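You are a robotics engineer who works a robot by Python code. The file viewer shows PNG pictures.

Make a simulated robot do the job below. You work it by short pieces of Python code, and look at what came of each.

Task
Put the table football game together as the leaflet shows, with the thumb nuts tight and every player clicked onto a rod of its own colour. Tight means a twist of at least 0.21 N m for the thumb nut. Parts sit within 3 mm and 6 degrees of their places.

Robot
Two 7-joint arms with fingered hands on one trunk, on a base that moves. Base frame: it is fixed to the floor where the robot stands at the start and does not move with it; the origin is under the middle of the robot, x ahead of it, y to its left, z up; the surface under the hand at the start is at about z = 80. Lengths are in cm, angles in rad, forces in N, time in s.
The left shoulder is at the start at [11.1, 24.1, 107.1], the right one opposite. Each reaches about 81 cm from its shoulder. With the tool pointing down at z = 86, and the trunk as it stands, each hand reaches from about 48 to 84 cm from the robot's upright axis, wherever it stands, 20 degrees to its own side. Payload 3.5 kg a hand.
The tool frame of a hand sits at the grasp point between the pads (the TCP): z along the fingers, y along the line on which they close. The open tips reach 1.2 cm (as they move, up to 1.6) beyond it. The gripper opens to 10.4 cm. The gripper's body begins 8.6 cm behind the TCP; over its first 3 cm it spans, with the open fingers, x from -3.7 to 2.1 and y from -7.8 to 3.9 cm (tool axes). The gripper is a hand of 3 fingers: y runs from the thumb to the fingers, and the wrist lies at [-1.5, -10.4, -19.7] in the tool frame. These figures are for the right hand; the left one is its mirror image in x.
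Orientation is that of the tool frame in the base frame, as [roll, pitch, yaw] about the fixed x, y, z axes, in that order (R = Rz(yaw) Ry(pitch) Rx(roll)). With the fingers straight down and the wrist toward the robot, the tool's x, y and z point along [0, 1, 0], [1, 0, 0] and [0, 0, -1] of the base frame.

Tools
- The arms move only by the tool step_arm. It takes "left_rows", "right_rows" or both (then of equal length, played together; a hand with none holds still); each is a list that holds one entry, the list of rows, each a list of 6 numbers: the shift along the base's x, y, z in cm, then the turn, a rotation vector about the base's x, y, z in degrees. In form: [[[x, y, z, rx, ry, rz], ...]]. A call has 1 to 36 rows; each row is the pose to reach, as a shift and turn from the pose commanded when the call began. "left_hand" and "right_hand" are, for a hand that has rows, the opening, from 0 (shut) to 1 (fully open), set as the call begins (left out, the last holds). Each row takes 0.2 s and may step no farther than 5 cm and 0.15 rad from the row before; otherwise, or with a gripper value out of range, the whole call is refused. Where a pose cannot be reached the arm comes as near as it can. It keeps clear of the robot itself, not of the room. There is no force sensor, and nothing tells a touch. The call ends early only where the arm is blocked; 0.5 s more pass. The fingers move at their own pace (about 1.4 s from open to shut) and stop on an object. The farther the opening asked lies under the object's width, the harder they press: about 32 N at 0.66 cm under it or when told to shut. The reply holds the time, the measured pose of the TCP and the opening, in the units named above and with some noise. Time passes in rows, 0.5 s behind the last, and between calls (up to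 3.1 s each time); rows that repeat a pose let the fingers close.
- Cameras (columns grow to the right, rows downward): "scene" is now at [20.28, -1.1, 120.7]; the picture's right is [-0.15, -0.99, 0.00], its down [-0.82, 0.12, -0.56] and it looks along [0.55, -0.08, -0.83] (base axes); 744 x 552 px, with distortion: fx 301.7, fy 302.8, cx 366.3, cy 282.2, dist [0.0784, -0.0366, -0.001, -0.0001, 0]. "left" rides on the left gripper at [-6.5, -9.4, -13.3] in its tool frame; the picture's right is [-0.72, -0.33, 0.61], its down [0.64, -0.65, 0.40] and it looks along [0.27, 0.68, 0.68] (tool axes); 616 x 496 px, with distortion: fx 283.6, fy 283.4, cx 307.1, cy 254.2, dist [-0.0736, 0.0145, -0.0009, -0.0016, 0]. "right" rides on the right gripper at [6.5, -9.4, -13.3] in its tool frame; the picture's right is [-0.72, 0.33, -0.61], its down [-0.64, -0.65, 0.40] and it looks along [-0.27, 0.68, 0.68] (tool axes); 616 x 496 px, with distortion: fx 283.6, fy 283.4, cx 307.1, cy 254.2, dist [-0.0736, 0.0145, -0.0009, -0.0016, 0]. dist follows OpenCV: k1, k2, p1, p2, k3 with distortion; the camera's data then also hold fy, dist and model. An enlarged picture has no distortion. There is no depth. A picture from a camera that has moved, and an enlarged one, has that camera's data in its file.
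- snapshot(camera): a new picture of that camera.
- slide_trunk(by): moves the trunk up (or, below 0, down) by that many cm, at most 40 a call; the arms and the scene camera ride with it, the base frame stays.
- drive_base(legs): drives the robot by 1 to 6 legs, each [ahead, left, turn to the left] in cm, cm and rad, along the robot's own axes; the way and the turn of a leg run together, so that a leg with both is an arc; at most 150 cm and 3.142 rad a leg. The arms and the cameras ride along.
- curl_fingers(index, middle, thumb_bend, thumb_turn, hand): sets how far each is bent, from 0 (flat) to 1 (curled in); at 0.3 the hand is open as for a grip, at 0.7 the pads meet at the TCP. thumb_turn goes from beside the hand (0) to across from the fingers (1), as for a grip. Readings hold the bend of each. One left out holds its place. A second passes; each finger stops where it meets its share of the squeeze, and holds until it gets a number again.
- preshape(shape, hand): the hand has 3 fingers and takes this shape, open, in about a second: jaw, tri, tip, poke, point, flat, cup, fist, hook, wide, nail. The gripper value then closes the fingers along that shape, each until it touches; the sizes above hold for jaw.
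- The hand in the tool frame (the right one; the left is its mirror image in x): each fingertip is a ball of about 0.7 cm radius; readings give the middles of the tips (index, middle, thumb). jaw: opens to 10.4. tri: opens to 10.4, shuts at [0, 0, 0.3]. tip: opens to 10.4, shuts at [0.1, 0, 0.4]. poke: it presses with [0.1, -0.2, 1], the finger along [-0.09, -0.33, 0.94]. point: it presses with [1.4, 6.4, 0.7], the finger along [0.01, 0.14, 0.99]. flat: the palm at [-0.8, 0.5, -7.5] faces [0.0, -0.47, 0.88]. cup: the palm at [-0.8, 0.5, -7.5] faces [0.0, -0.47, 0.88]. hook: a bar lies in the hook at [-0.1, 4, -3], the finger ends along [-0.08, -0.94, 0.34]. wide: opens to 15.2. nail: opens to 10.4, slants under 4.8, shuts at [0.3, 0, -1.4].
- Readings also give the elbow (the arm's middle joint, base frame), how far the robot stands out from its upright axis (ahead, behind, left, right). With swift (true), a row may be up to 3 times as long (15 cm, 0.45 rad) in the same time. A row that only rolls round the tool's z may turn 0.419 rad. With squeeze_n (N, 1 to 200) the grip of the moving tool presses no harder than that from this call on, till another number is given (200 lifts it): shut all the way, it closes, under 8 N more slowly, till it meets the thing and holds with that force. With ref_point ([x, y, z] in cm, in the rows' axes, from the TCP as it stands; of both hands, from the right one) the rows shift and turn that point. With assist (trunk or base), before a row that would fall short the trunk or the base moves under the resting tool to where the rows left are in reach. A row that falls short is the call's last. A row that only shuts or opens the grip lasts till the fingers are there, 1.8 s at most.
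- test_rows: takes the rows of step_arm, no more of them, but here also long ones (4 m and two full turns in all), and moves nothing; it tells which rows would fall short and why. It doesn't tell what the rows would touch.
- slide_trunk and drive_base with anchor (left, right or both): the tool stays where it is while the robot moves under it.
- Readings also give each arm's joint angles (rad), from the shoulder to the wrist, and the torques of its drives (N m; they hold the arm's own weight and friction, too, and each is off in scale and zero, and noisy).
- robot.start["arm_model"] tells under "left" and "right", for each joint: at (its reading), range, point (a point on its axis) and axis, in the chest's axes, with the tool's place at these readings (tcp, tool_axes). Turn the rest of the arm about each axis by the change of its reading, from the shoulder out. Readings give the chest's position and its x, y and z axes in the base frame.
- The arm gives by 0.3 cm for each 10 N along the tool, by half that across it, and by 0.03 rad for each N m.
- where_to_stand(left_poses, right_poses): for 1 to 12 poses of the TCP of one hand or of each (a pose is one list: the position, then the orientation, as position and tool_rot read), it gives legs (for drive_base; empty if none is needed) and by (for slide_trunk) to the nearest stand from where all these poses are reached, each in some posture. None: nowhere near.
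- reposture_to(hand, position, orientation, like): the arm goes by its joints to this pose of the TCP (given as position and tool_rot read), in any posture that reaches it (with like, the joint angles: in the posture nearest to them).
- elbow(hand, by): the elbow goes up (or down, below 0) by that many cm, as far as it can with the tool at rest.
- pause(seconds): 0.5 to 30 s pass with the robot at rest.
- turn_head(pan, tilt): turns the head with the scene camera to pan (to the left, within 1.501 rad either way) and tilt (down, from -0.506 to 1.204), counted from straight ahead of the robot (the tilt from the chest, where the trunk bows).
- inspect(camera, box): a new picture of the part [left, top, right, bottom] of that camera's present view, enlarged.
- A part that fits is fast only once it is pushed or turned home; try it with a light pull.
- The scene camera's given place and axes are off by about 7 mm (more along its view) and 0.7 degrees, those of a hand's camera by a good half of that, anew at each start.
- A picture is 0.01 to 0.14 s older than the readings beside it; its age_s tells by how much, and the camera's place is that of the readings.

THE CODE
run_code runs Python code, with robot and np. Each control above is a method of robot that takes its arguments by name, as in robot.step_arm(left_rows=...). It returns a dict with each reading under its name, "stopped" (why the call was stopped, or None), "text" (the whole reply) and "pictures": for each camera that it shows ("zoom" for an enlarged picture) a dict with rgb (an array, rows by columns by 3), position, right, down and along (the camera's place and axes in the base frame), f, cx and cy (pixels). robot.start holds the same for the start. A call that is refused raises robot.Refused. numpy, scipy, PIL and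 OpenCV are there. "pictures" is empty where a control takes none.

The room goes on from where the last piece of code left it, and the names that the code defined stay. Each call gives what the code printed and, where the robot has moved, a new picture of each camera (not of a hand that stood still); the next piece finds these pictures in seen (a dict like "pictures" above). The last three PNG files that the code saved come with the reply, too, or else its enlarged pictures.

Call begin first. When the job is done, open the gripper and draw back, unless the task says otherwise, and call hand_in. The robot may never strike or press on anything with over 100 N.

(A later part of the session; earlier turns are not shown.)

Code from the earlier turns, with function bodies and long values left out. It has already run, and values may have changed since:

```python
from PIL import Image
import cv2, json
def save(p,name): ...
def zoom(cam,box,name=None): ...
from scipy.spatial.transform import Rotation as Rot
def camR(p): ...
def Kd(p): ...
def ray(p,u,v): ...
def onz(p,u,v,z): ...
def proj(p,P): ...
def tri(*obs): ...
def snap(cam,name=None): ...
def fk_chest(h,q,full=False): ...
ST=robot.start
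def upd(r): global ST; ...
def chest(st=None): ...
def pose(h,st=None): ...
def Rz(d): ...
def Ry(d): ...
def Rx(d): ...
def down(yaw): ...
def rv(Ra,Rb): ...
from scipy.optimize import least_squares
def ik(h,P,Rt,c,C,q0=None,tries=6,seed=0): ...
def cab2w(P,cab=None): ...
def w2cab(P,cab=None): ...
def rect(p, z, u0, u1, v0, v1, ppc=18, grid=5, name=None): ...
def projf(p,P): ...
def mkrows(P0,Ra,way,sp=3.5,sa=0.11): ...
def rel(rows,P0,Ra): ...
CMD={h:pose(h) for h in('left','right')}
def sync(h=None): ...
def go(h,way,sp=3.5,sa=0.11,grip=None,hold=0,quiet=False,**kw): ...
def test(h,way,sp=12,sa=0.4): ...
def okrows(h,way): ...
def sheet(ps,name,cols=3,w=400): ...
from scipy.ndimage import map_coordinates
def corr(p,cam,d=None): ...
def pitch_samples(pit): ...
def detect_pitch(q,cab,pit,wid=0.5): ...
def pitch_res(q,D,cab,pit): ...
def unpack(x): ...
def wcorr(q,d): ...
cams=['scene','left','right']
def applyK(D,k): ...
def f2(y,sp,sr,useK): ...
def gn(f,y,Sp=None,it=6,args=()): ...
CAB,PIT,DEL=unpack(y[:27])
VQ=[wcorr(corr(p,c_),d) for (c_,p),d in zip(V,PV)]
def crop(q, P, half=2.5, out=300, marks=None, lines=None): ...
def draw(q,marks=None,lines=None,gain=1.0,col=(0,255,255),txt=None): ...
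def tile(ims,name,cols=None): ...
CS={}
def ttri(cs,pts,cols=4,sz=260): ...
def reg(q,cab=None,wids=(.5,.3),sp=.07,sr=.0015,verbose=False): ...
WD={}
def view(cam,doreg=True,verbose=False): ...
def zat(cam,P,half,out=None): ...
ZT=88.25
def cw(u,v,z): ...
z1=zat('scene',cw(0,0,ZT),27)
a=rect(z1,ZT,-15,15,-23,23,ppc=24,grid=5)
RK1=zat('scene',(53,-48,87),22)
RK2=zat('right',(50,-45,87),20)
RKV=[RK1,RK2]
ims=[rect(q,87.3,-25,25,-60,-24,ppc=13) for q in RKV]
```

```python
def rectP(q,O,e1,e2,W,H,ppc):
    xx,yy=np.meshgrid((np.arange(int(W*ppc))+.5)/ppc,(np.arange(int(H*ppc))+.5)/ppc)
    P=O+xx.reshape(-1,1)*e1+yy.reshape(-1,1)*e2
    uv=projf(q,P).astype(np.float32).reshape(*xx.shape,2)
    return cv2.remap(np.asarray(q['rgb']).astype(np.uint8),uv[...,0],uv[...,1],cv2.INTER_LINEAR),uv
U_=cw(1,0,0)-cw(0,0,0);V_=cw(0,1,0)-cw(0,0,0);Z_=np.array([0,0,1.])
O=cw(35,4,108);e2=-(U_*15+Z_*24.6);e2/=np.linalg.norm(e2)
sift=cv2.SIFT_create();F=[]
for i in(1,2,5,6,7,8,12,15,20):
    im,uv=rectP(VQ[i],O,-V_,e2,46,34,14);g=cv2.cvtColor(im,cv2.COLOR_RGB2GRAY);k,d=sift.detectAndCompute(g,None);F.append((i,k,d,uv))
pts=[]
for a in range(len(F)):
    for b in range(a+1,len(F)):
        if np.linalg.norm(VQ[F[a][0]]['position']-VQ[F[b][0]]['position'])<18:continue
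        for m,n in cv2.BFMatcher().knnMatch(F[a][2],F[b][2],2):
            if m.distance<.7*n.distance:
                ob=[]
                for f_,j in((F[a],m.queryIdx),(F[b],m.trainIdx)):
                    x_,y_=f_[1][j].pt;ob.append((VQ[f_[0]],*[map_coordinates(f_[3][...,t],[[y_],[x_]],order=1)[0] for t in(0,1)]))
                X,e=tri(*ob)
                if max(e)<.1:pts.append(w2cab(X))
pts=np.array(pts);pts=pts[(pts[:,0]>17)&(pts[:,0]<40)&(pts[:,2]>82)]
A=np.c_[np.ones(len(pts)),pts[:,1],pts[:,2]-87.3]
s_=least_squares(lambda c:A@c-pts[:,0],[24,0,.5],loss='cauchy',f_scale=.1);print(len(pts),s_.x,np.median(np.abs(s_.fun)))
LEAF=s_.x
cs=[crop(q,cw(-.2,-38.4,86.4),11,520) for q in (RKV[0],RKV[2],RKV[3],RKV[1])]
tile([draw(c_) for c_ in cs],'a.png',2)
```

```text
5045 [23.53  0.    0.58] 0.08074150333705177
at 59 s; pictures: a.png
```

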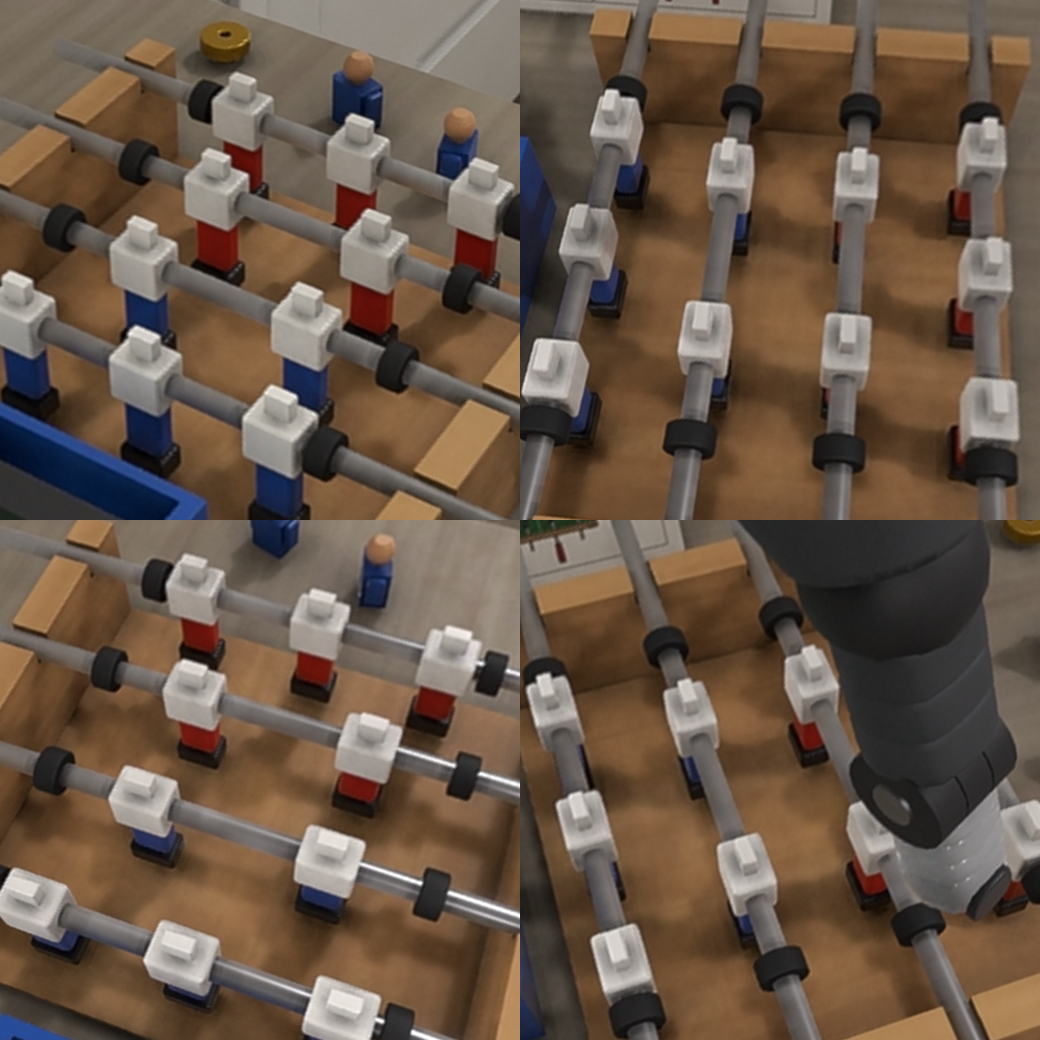

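```python
PEG={}
for nm,pts in dict(r2far=[(215,157),(859,158),(192,668),(811,657)],r2near=[(375,217),(846,329),(372,722)],b2far=[(142,226),(729,147),(141,783),(688,691)],b2near=[(306,293),(702,315),(330,842),(744,847)],b3mid=[(144,335),(579,215),(179,942),(578,806)],r3mid=[(359,122),(993,251),(322,597)],r3far=[(238,81),(990,126),(194,562)],r3near=[(482,168),(1000,396),(457,634)],b3near=[(280,396),(544,353),(344,997),(617,943)],b3far=[(18,281),(611,97),(23,886),(548,688)]).items():
    PEG[nm],e=ttri(cs,pts,2,520);print(nm,PEG[nm],e)
def grip(h,w,rows=1,**kw):
    P0,Ra=CMD[h]
    r=upd(robot.step_arm(**{h+'_rows':[[[0,0,0,0,0,0]]*rows],h+'_hand':float(np.clip(w/10.4,0,1))},**kw))
    return r
w=((50,-10,116),Ry(-35)@down(90))
if okrows('right',w): go('right',w)
upd(robot.turn_head(pan=-0.25,tilt=0.6))
ims=[]
for sh,wd in[('jaw',2),('tri',2),('tip',2),('nail',2),('tip',0.8),('jaw',0.8)]:
    upd(robot.preshape(shape=sh,hand='right'));grip('right',wd)
    print(sh,ST['right_gripper_width'],ST['right_fingertips'],ST['right_bend'])
    P,Rm=pose('right');view('scene',False);view('right',False)
    ims.append((draw(zat('scene',P-Rm[:,2]*2.5,6,330),[P],txt=sh),draw(zat('right',P,3,330),[P],txt=sh)))
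tile([i[0] for i in ims],'a.png',3);tile([i[1] for i in ims],'b.png',3)
```

```text
r2far [  3.97 -41.37  88.4 ] [0.11, 0.03, 0.12, 0.12]
r2near [ -4.06 -41.37  88.37] [0.04, 0.09, 0.11]
b2far [  3.93 -35.75  88.35] [0.07, 0.1, 0.14, 0.12]
b2near [ -3.96 -35.77  88.3 ] [0.1, 0.08, 0.03, 0.2]
b3mid [ -0.08 -30.16  88.45] [0.05, 0.02, 0.05, 0.08]
r3mid [ -0.08 -46.99  88.36] [0.08, 0.05, 0.12]
r3far [  6.25 -47.    88.31] [0.17, 0.06, 0.17]
r3near [ -6.22 -47.08  88.24] [0.12, 0.02, 0.13]
b3near [ -6.19 -30.23  88.38] [0.13, 0.06, 0.12, 0.14]
b3far [  6.16 -30.22  88.35] [0.09, 0.1, 0.03, 0.03]
right at [ 49.97  -9.95 116.03] err [-0.03  0.05  0.03] [-0.54 -0.12  0.17] w 10.35
jaw 1.98 [[0.59, 1.73, 0.48], [-1.09, 1.66, 0.39], [-0.02, -1.79, 0.36]] [0.62, 0.63, 0.62, 1.0]
tri 2.19 [[0.81, 1.66, 0.4], [-0.81, 1.79, 0.35], [-0.03, -1.81, 0.33]] [0.63, 0.63, 0.62, 1.0]
tip 1.67 [[-0.06, 1.39, 0.41], [-0.84, -0.41, -4.7], [-0.07, -1.48, 0.18]] [0.65, 0.93, 0.63, 1.0]
nail 1.98 [[0.27, 1.77, -1.38], [-0.84, -0.41, -4.7], [0.35, -1.82, -1.44]] [0.72, 0.93, 0.5, 1.0]
tip 0.68 [[0.1, 0.94, 0.45], [-0.92, -0.27, -4.67], [0.04, -1.11, 0.33]] [0.67, 0.93, 0.67, 1.0]
jaw 0.68 [[0.63, 0.93, 0.36], [-1.06, 1.12, 0.37], [0.05, -1.0, 0.27]] [0.68, 0.67, 0.68, 1.0]
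at 86 s; pictures: scene, right, a.png, b.png
```

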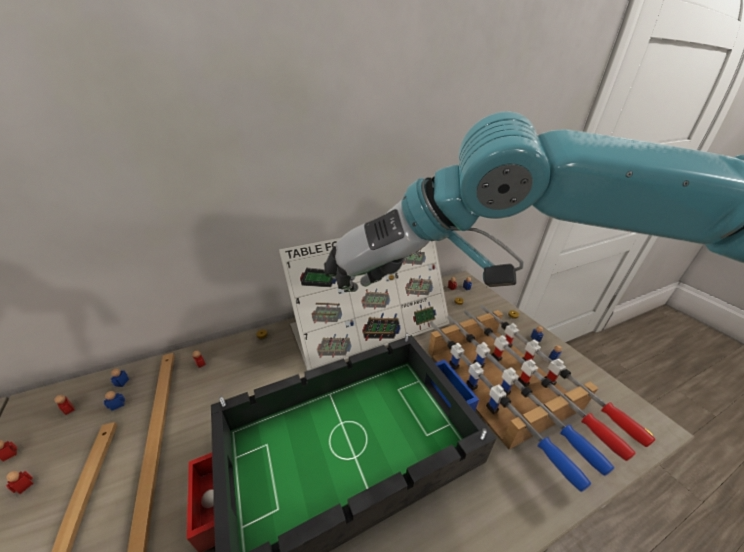

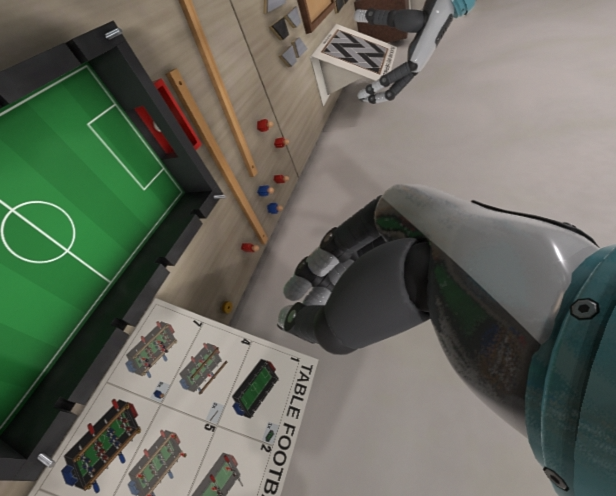

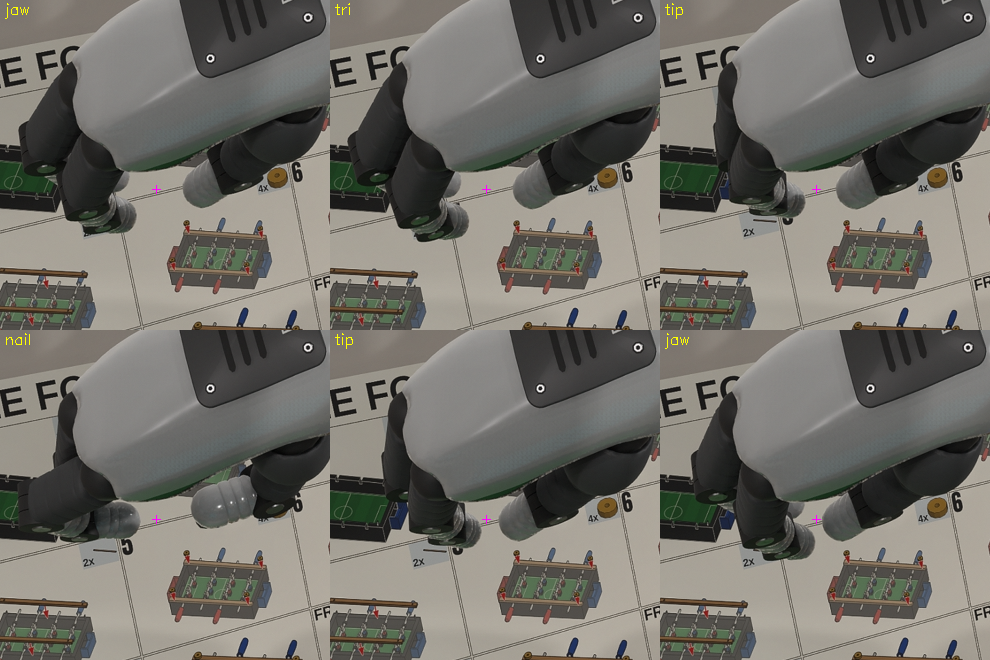

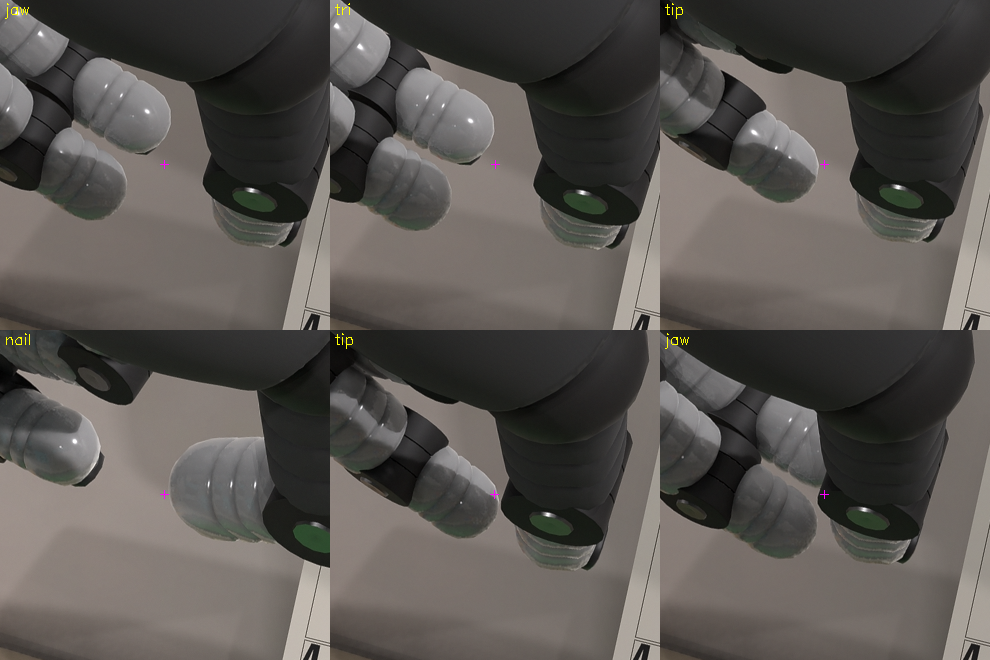

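```python
w=((48,-10,112),Rz(-14)@Ry(36)@down(90))
if okrows('right',w): go('right',w)
ims=[]
for sh,wd in[('nail',2),('tip',2),('tip',4),('jaw',1),('jaw',2),('jaw',4)]:
    if ST['right_shape']!=sh: upd(robot.preshape(shape=sh,hand='right'))
    grip('right',wd)
    print(sh,ST['right_gripper_width'],ST['right_fingertips'],ST['right_bend'])
    P,Rm=pose('right');view('scene',False)
    tips=np.array(ST['right_fingertips'])@Rm.T+P
    L_=[[P+Rm@[0,-6,z],P+Rm@[0,6,z]] for z in(0,-2,-4)]+[[P+Rm@[0,y_,1],P+Rm@[0,y_,-5]] for y_ in(-4,-2,0,2,4)]
    ims.append(draw(zat('scene',P-Rm[:,2]*2.5,6,350),tips,lines=L_,txt=sh,gain=1.4))
tile(ims,'a.png',3)
```

```text
right at [ 47.88 -10.06 111.86] err [-0.12 -0.06 -0.14] [0.08 0.2  0.31] w 0.73
nail 1.94 [[0.28, 1.65, -1.36], [-0.89, -0.42, -4.7], [0.24, -1.7, -1.62]] [0.72, 0.93, 0.5, 1.0]
tip 2.0 [[-0.01, 1.53, 0.34], [-0.89, -0.42, -4.7], [0.04, -1.71, 0.31]] [0.63, 0.93, 0.62, 1.0]
tip 4.02 [[-0.04, 2.64, 0.46], [-0.89, -0.42, -4.7], [-0.05, -2.78, 0.33]] [0.54, 0.93, 0.56, 1.0]
jaw 0.94 [[0.64, 1.31, 0.41], [-1.12, 1.28, 0.43], [-0.05, -1.29, 0.3]] [0.66, 0.66, 0.66, 1.0]
jaw 1.86 [[0.65, 1.66, 0.43], [-1.06, 1.72, 0.41], [0.05, -1.73, 0.32]] [0.62, 0.63, 0.63, 1.0]
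jaw 3.82 [[0.61, 2.66, 0.41], [-1.13, 2.74, 0.43], [0.02, -2.78, 0.2]] [0.54, 0.55, 0.55, 1.0]
at 101 s; pictures: scene, right, a.png
```

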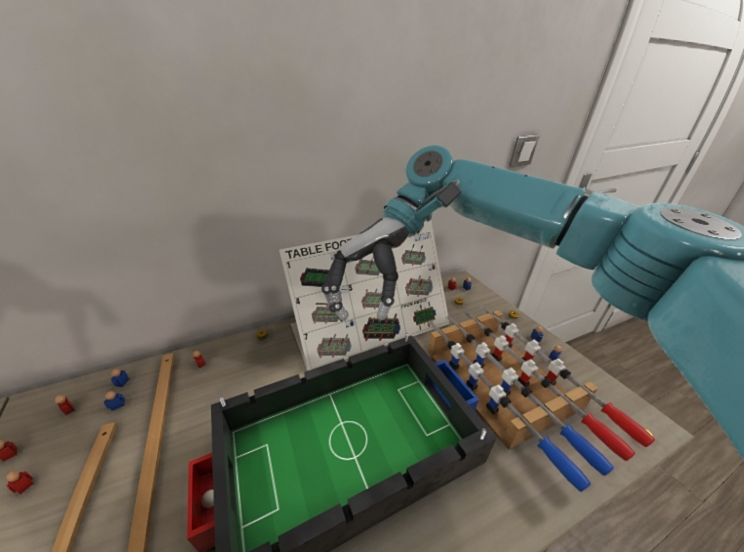

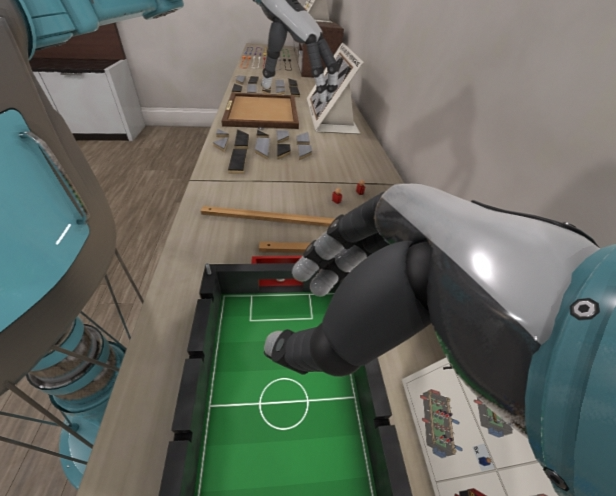

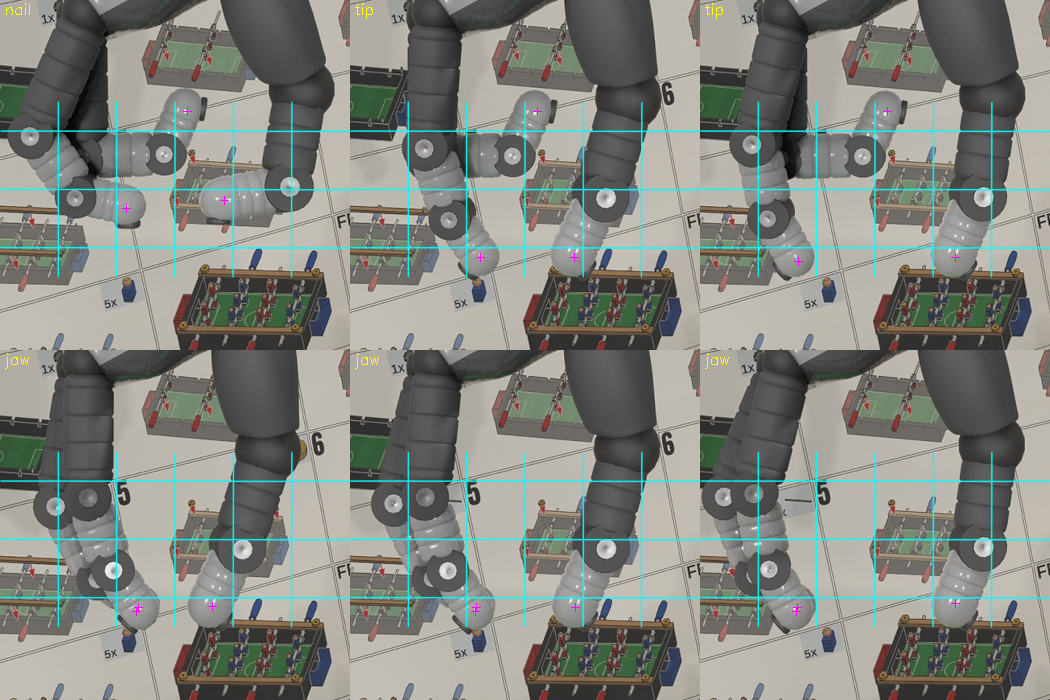

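```python
w=((30,-42,104),down(120))
if okrows('right',[((48,-20,108),down(90)),w]): go('right',[((48,-20,108),down(90)),w])
print(ST['text'][-420:])
zoom('right',[0,0,330,330],'a.png')
```

```text
right at [ 30.   -42.04 104.02] err [ 0.   -0.04  0.02] [-0.16 -0.02 -0.  ] w 3.88
 [5.62, 0.78, 5.4, 0.46, 0.45, -0.26, 0.14]
right_elbow: [8.71, -54.09, 122.73]
right joints allow a turn about the tool's z of: [2.094, -1.745]
trunk travel left (down, up): [-32.1, 43.3]
robot x, y, heading: [0.03, -0.16, 0.005]
stands out: [49.9, 24.0, 60.5, 60.3]
chest position: [3.92, 0.06, 122.96]
chest axes: [[0.9939, 0.0001, -0.1099], [-0.0001, 1.0, 0.0], [0.1099, 0.0, 0.9939]]
head pan, tilt: [-0.248, 0.602]
at 105 s; pictures: scene, right, a.png
```

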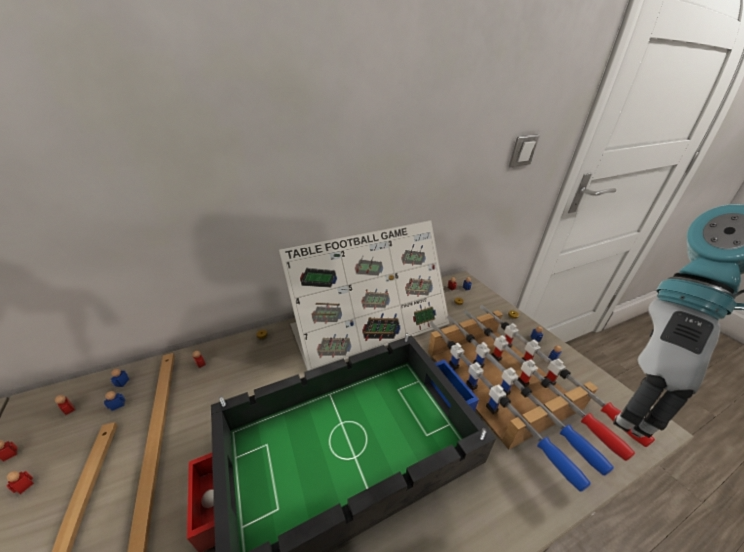

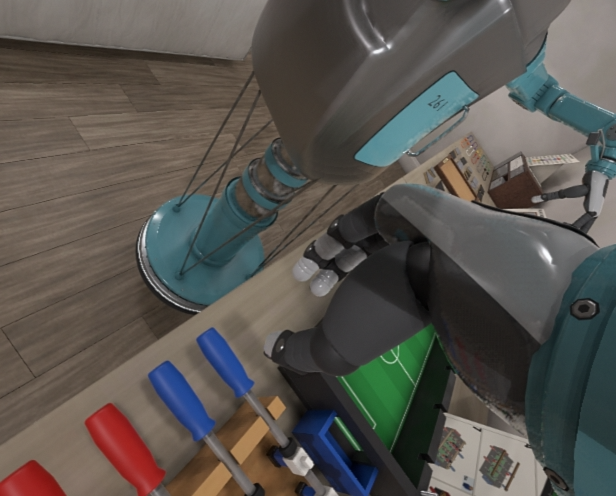

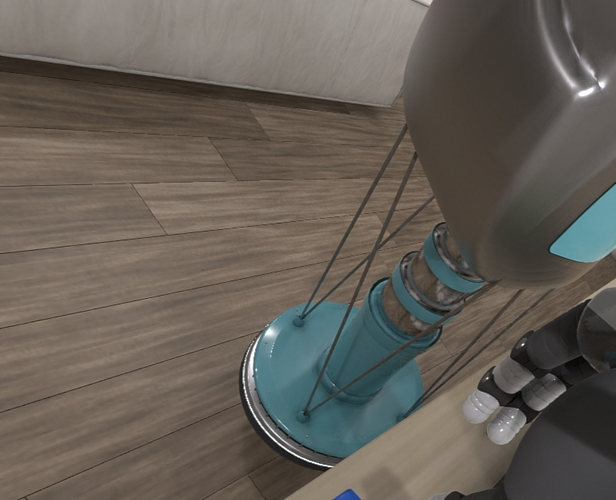

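```python
go('right',((42,-35,106),down(80)))
r=upd(robot.drive_base(legs=[[1.5,-15.1,0],[0,0,0.18]]));sync();print(r['stopped'],r['text'][-330:])
upd(robot.turn_head(pan=0,tilt=0.98))
def findcab(qs,cab0=None,wids=(1.5,.6,.3),verbose=True):
    cab=dict(cab0 or CAB)
    for wid in wids:
        Ds_=[(q,detect_pitch(q,cab,PIT,wid)) for q in qs];Ds_=[(q,D) for q,D in Ds_ if D is not None and len(D)>15]
        f=lambda x:np.concatenate([pitch_res(q,D,dict(x=x[0],y=x[1],th=x[2]),PIT)-np.where(D[:,2]==4,.038,0) for q,D in Ds_])
        s_=least_squares(f,[cab['x'],cab['y'],cab['th']],loss='soft_l1',f_scale=.05);cab=dict(x=s_.x[0],y=s_.x[1],th=s_.x[2])
    if verbose:print('cab %.2f %.2f %.2f n=%d rms %.3f'%(cab['x'],cab['y'],np.degrees(cab['th']),len(s_.fun),s_.fun.std()))
    return cab
qs=[corr(snap(c_),c_) for c_ in cams]
print(CAB)
for q in qs:
    try: findcab([q])
    except Exception as e: print(q['cam'],e)
```

```text
right at [ 42.19 -35.   106.09] err [0.19 0.   0.09] [-0.48  0.43  0.11] w 3.88
None 27, 0.04]
right_elbow: [25.62, -64.72, 122.83]
trunk travel left (down, up): [-32.2, 43.2]
robot x, y, heading: [1.01, -15.24, 0.177]
stands out: [49.9, 24.0, 60.5, 59.0]
chest position: [5.39, -14.6, 122.82]
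chest axes: [[0.9784, 0.1749, -0.1101], [-0.1759, 0.9844, 0.0], [0.1084, 0.0193, 0.9939]]
head pan, tilt: [-0.248, 0.602]
{'x': np.float64(47.13739999773972), 'y': np.float64(-6.845440628820854), 'th': np.float64(0.18017313451438255)}
cab 47.08 -6.81 10.28 n=207 rms 0.051
cab 46.97 -6.67 10.29 n=213 rms 0.051
cab 47.03 -7.04 10.45 n=145 rms 0.050
at 110 s; pictures: scene, right, left
```

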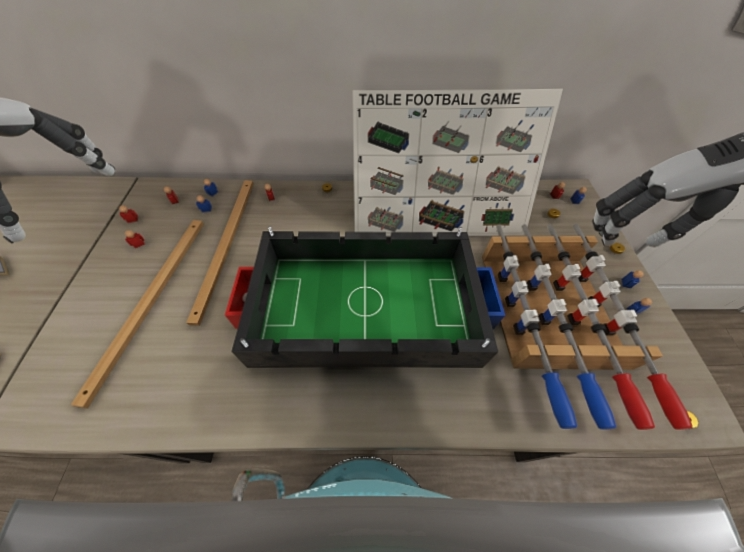

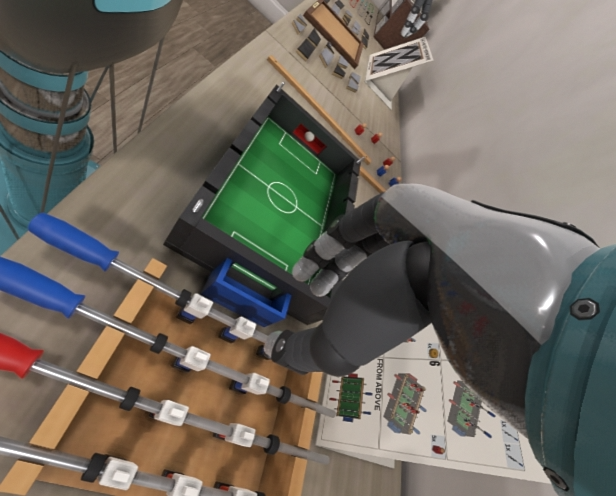

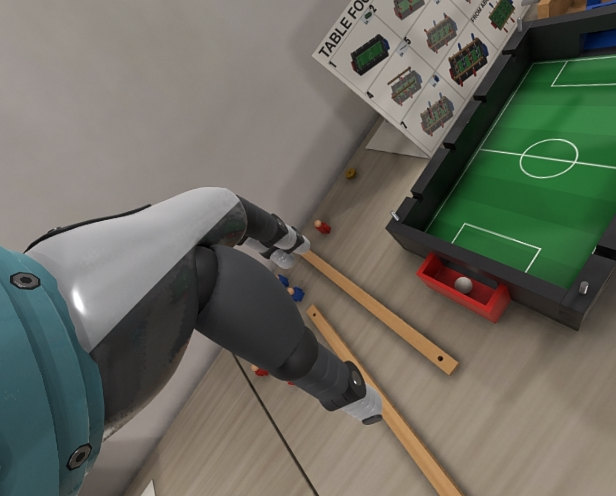

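```python
def cdown(yaw): return down(np.degrees(CAB['th'])+yaw)
def fine(h,P,Rm=None,n=2,tol=0.06,tola=0.15,**kw):
    P=np.array(P,float);Rm=CMD[h][1] if Rm is None else Rm
    for i in range(n):
        Pm,Rmm=pose(h);e=P-Pm;w=rv(Rm,Rmm)
        if np.linalg.norm(e)<tol and np.degrees(np.linalg.norm(w))<tola:break
        go(h,(CMD[h][0]+e,Rot.from_rotvec(w).as_matrix()@CMD[h][1]),quiet=True,**kw)
    Pm,Rmm=pose(h);print(h,'fine',w2cab(Pm),'err',Pm-P,np.degrees(rv(Rmm,Rm)))
def tips(h):
    P,Rm=pose(h);return np.array(ST[h+'_fingertips'])@Rm.T+P
upd(robot.preshape(shape='tri',hand='right'));grip('right',2.4)
Rg=cdown(90)
way=[(cw(-1.1,-41.37,100),Rg),(cw(-1.1,-41.37,86.7),Rg),(cw(-1.1,-41.37,98),Rg),(cw(-1.1,14.95,98),Rg),(cw(-1.1,14.95,87.5),Rg)]
print(test('right',way))
go('right',[(cw(-1.1,-41.37,100),Rg),(cw(-1.1,-41.37,92),Rg)]);fine('right',cw(-1.1,-41.37,92),Rg)
view('right',verbose=True);view('scene',verbose=True)
def rodlines(P0,d,r=.47,a=-16.5,b=16.5,q=None):
    P0=np.array(P0);d=np.array(d);n=np.cross(d,P0-q['position']);n/=np.linalg.norm(n)
    return [[P0+d*t+s*r*n for t in np.linspace(a,b,12)] for s in(1,-1)]
ims=[]
for cam in('right','scene'):
    c_=zat(cam,cw(-3,-41.37,86.4),7,520);ims.append(draw(c_,tips('right'),rodlines(cw(0,-41.37,86.4),U_,q=c_)))
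tile(ims,'a.png')
```

```text
every row is in reach
right fingertips at the last pose, as now bent (base frame): [[42.1, 9.4, 87.2], [43.9, 9.7, 87.2], [43.5, 6.2, 87.4]]
right at [ 53.39 -47.61  92.21] err [-0.08  0.13  0.21] [ 0.09  0.02 -0.03] w 2.24
right fine [ -1.09 -41.39  91.96] err [ 0.01 -0.02 -0.04] [-0.03 -0.01 -0.03]
reg right 87 0.033 [ 0.06 -0.16  0.02] [ 0.01 -0.02  0.03]
reg scene 197 0.050 [ 0.04 -0.02 -0.05] [ 0.02 -0.03 -0.05]
at 116 s; pictures: scene, right, a.png
```

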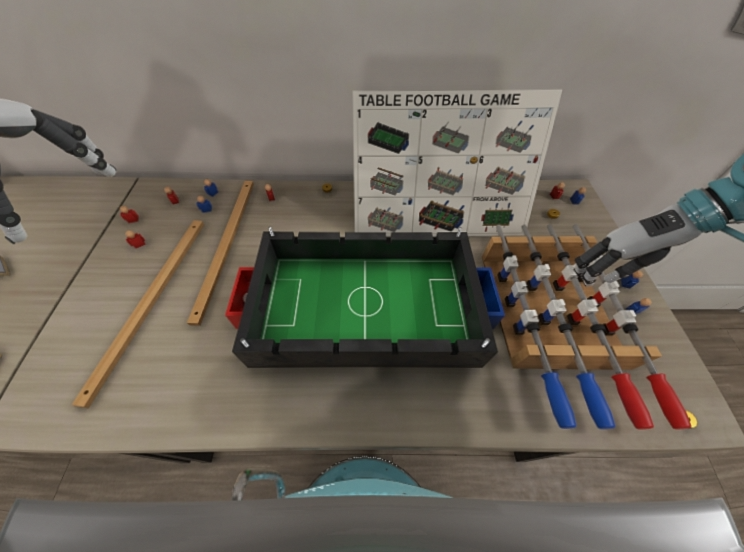

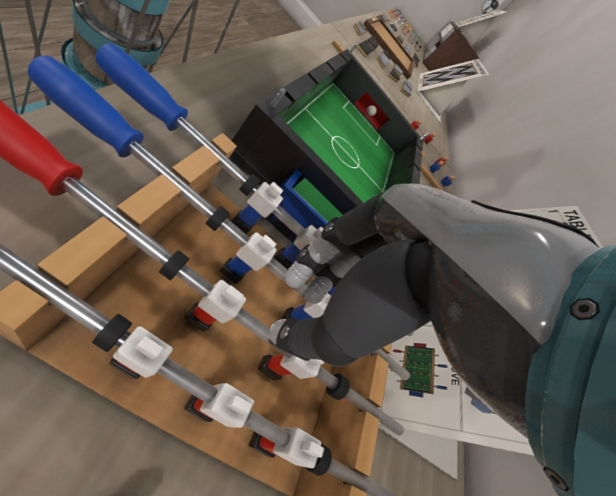

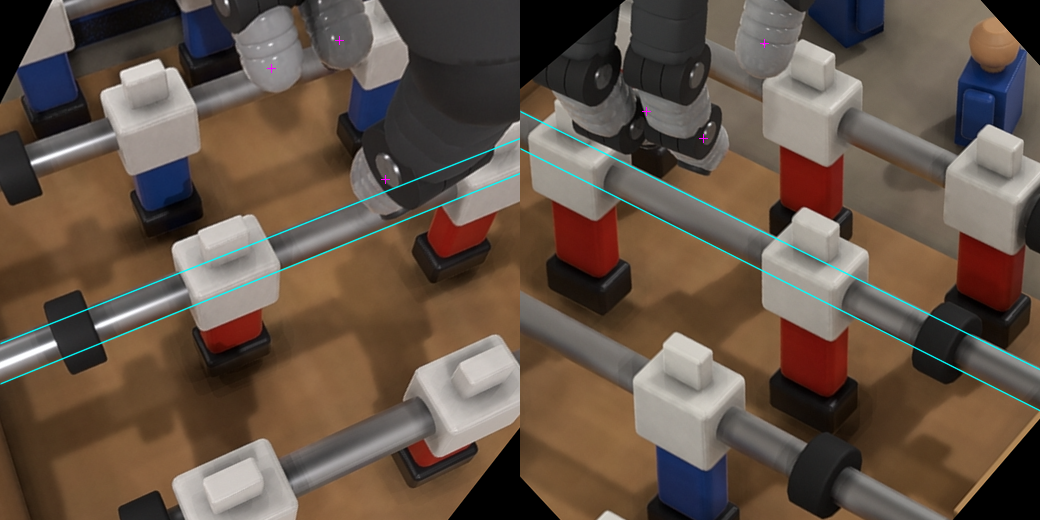

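```python
def shift(h,d,sp=1.5,**kw): return go(h,(CMD[h][0]+np.array(d,float),None),sp=sp,**kw)
def gs(h): print(h,'w',ST[h+'_gripper_width'],'tips',ST[h+'_fingertips'],'tq',ST[h+'_joint torques'])
shift('right',[0,0,-5.25]);fine('right',cw(-1.1,-41.37,86.72),Rg,n=1);gs('right')
grip('right',0,squeeze_n=30);gs('right')
shift('right',[0,0,2.0],sp=.7);gs('right')
view('right');view('scene')
ims=[]
for cam in('right','scene'):
    c_=zat(cam,cw(-3,-41.37,88.4),14,520);ims.append(draw(c_,tips('right'),rodlines(cw(0,-41.37,88.5),U_,q=c_)))
tile(ims,'a.png')
```

```text
right at [ 53.58 -47.76  86.8 ] err [0.01 0.15 0.18] [ 0.02  0.   -0.1 ] w 2.24
right fine [ -1.18 -41.44  86.57] err [-0.07 -0.09 -0.15] [-0.03 -0.01 -0.03]
right w 2.24 tips [[0.81, 1.82, 0.39], [-0.96, 1.89, 0.36], [-0.02, -1.98, 0.29]] tq [10.35, 4.33, 4.9, 0.51, 0.53, -0.12, 0.11]
right w 0.3 tips [[0.76, 0.88, 0.33], [-1.16, -0.24, -0.17], [-0.01, 0.47, -0.15]] tq [10.97, 4.18, 5.27, 0.48, 0.7, -0.11, 0.07]
right at [ 53.41 -47.91  88.66] err [-0.04 -0.02  0.12] [ 0.01 -0.11 -0.13] w 0.18
right w 0.18 tips [[0.53, 0.93, 0.43], [-0.96, -0.32, -0.25], [-0.01, 0.47, -0.15]] tq [10.69, 3.26, 5.27, 0.08, 0.66, -0.11, 0.07]
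at 121 s; pictures: scene, right, a.png
```

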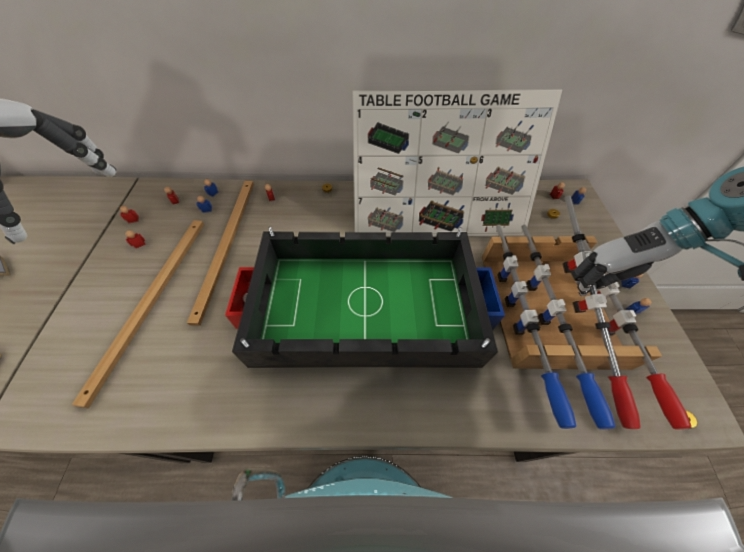

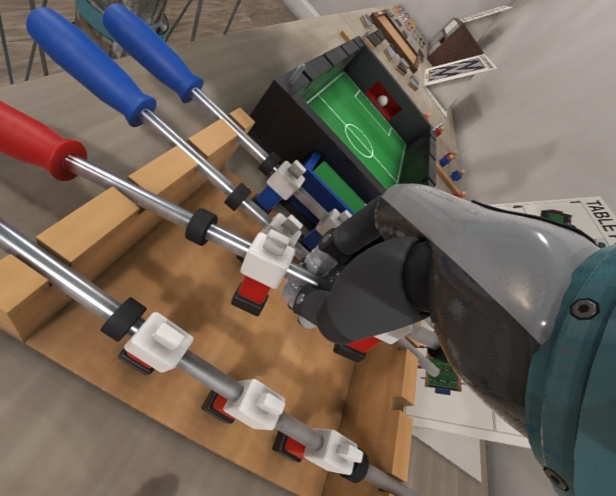

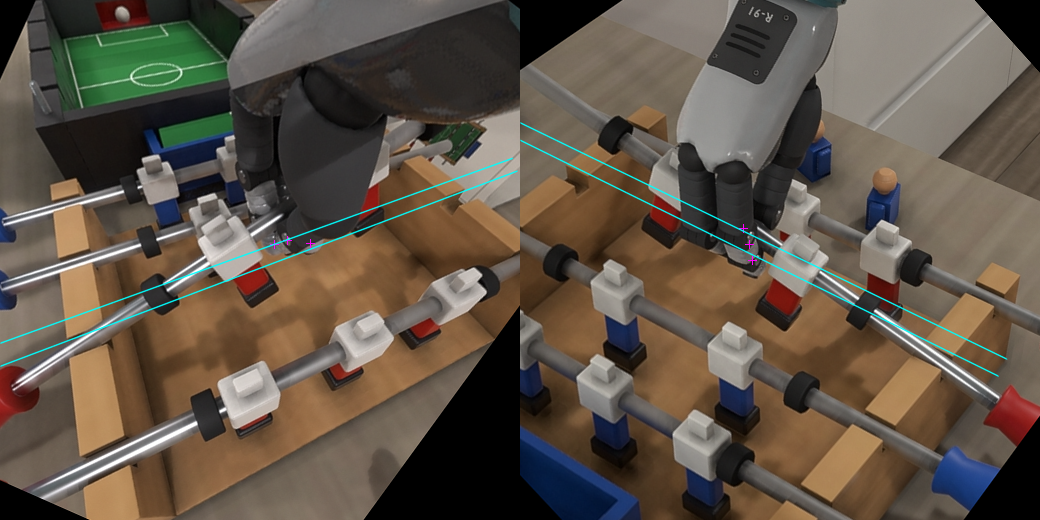

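```python
shift('right',[0,0,-2.0],sp=.5);gs('right')
def rodshow(P0,d=None,half=14,cams_=('right','scene'),h='right',name='a.png',Pc=None,reg_=False):
    ims=[]
    for cam in cams_:
        view(cam,reg_);c_=zat(cam,P0 if Pc is None else Pc,half,520);ims.append(draw(c_,tips(h),rodlines(P0,U_ if d is None else d,r=.45,q=c_)))
    tile(ims,name)
rodshow(cw(0,-41.37,86.5),half=15)
```

```text
right at [ 53.5  -47.75  86.49] err [ 0.05  0.14 -0.05] [-0.01 -0.   -0.13] w 0.0
right w 0.0 tips [[0.9, 0.79, 0.36], [-0.9, -0.44, -0.26], [0.07, 0.49, -0.2]] tq [11.16, 4.43, 5.02, 0.77, 0.57, -0.09, 0.12]
at 122 s; pictures: scene, right, a.png
```

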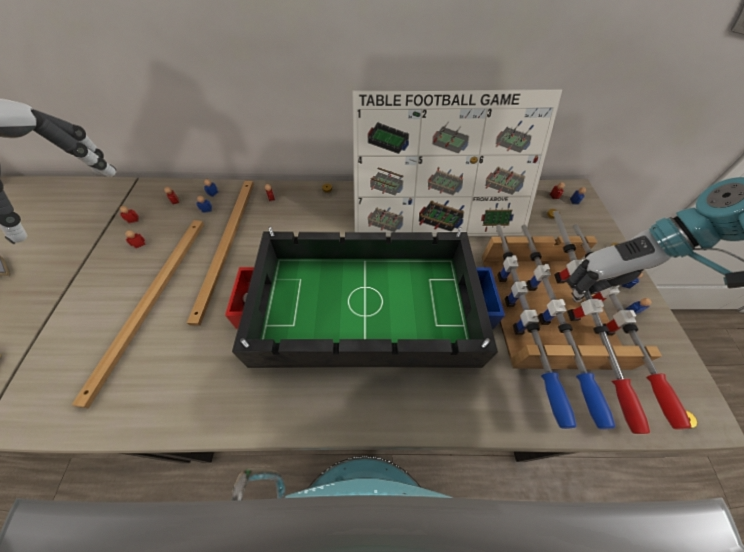

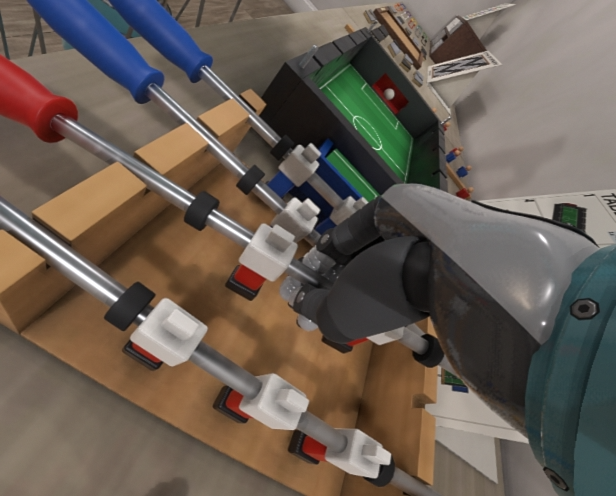

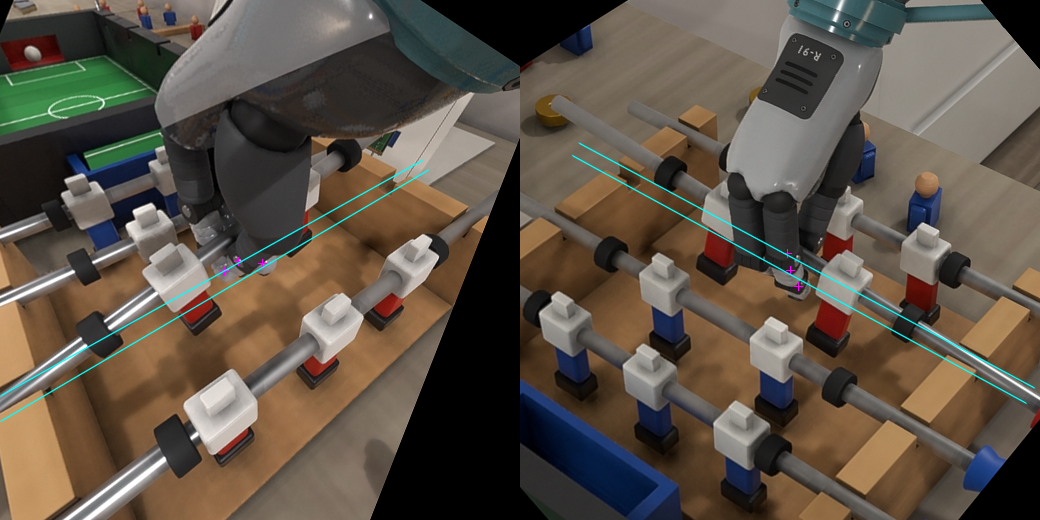

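```python
def rodshow(P0,d=None,half=14,cams_=('right','scene'),h='right',name='a.png',Pc=None,reg_=False):
    global LC
    ims=[];LC=[]
    for cam in cams_:
        view(cam,reg_);c_=zat(cam,P0 if Pc is None else Pc,half,520);LC.append(c_);ims.append(draw(c_,tips(h),rodlines(P0,U_ if d is None else d,r=.45,q=c_)))
    if name:tile(ims,name)
rodshow(cw(0,-41.37,86.5),half=15,name=None)
print(ttri(LC,[(345,154),(669,175)],2,520),ttri(LC,[(97,333),(906,325)],2,520))
print(ttri(LC,[(170,253),(851,259)],2,520))
```

```text
(array([  7.3 , -40.24,  89.98]), [0.13, 0.13]) (array([ -8.96, -40.95,  87.22]), [0.03, 0.03])
(array([ -4.92, -41.09,  89.81]), [0.2, 0.2])
at 122 s; pictures: 212_zoom.png, 214_zoom.png
```

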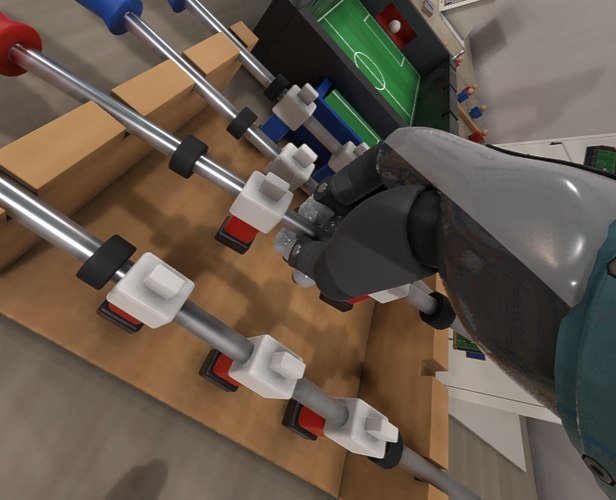

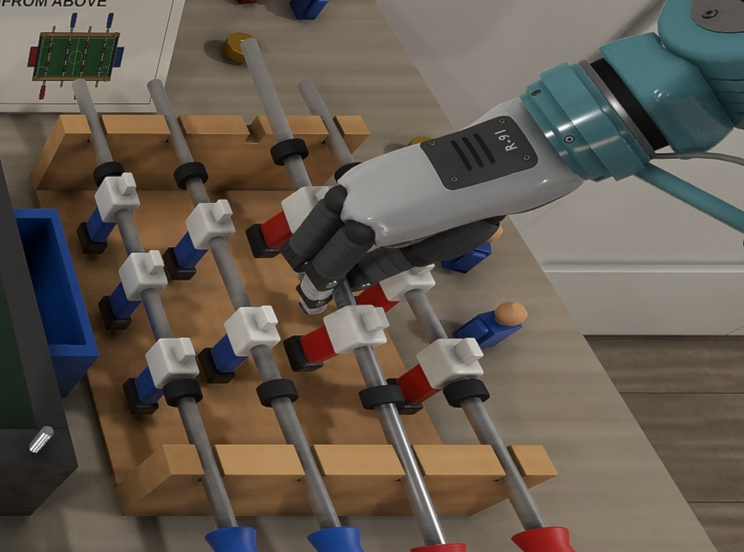

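```python
shift('right',-0.62*V_+[0,0,-0.9],sp=.4);
rodshow(cw(0,-41.37,86.5),half=15)
```

```text
right at [ 53.51 -48.43  85.7 ] err [-0.06  0.07  0.06] [-0.01 -0.   -0.13] w 0.0
at 123 s; pictures: scene, right, a.png
```

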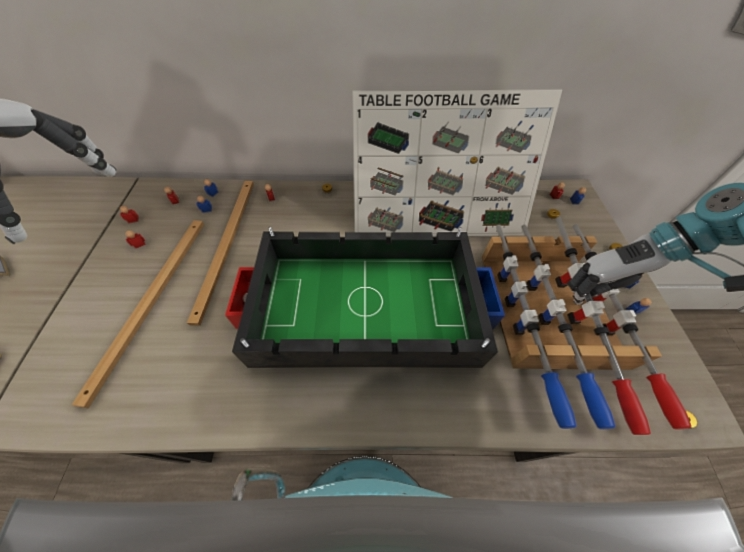

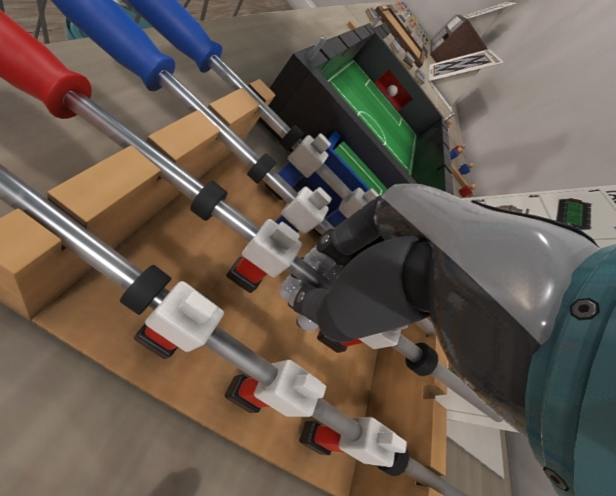

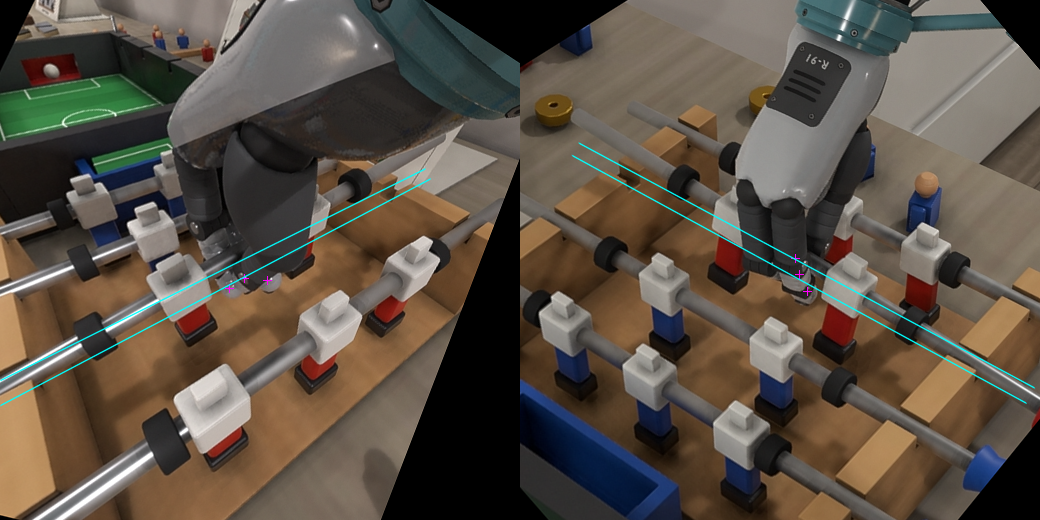

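```python
a=ttri(LC,[(356,184),(683,181)],2,520)[0];b=ttri(LC,[(96,332),(912,326)],2,520)[0];print(a,b)
far=a+(a-b)*(12.2-a[0])/(a[0]-b[0]);print(far)
shift('right',(-41.37-far[1])*.46*V_+[0,0,-0.85],sp=.3);
rodshow(cw(0,-41.37,86.5),half=15)
```

```text
[  7.31 -41.38  88.75] [ -9.07 -41.25  87.01]
[ 12.2  -41.42  89.27]
right at [ 53.72 -48.5   84.84] err [ 0.16 -0.02  0.05] [ 0.01 -0.11 -0.19] w 0.0
at 124 s; pictures: scene, right, a.png
```

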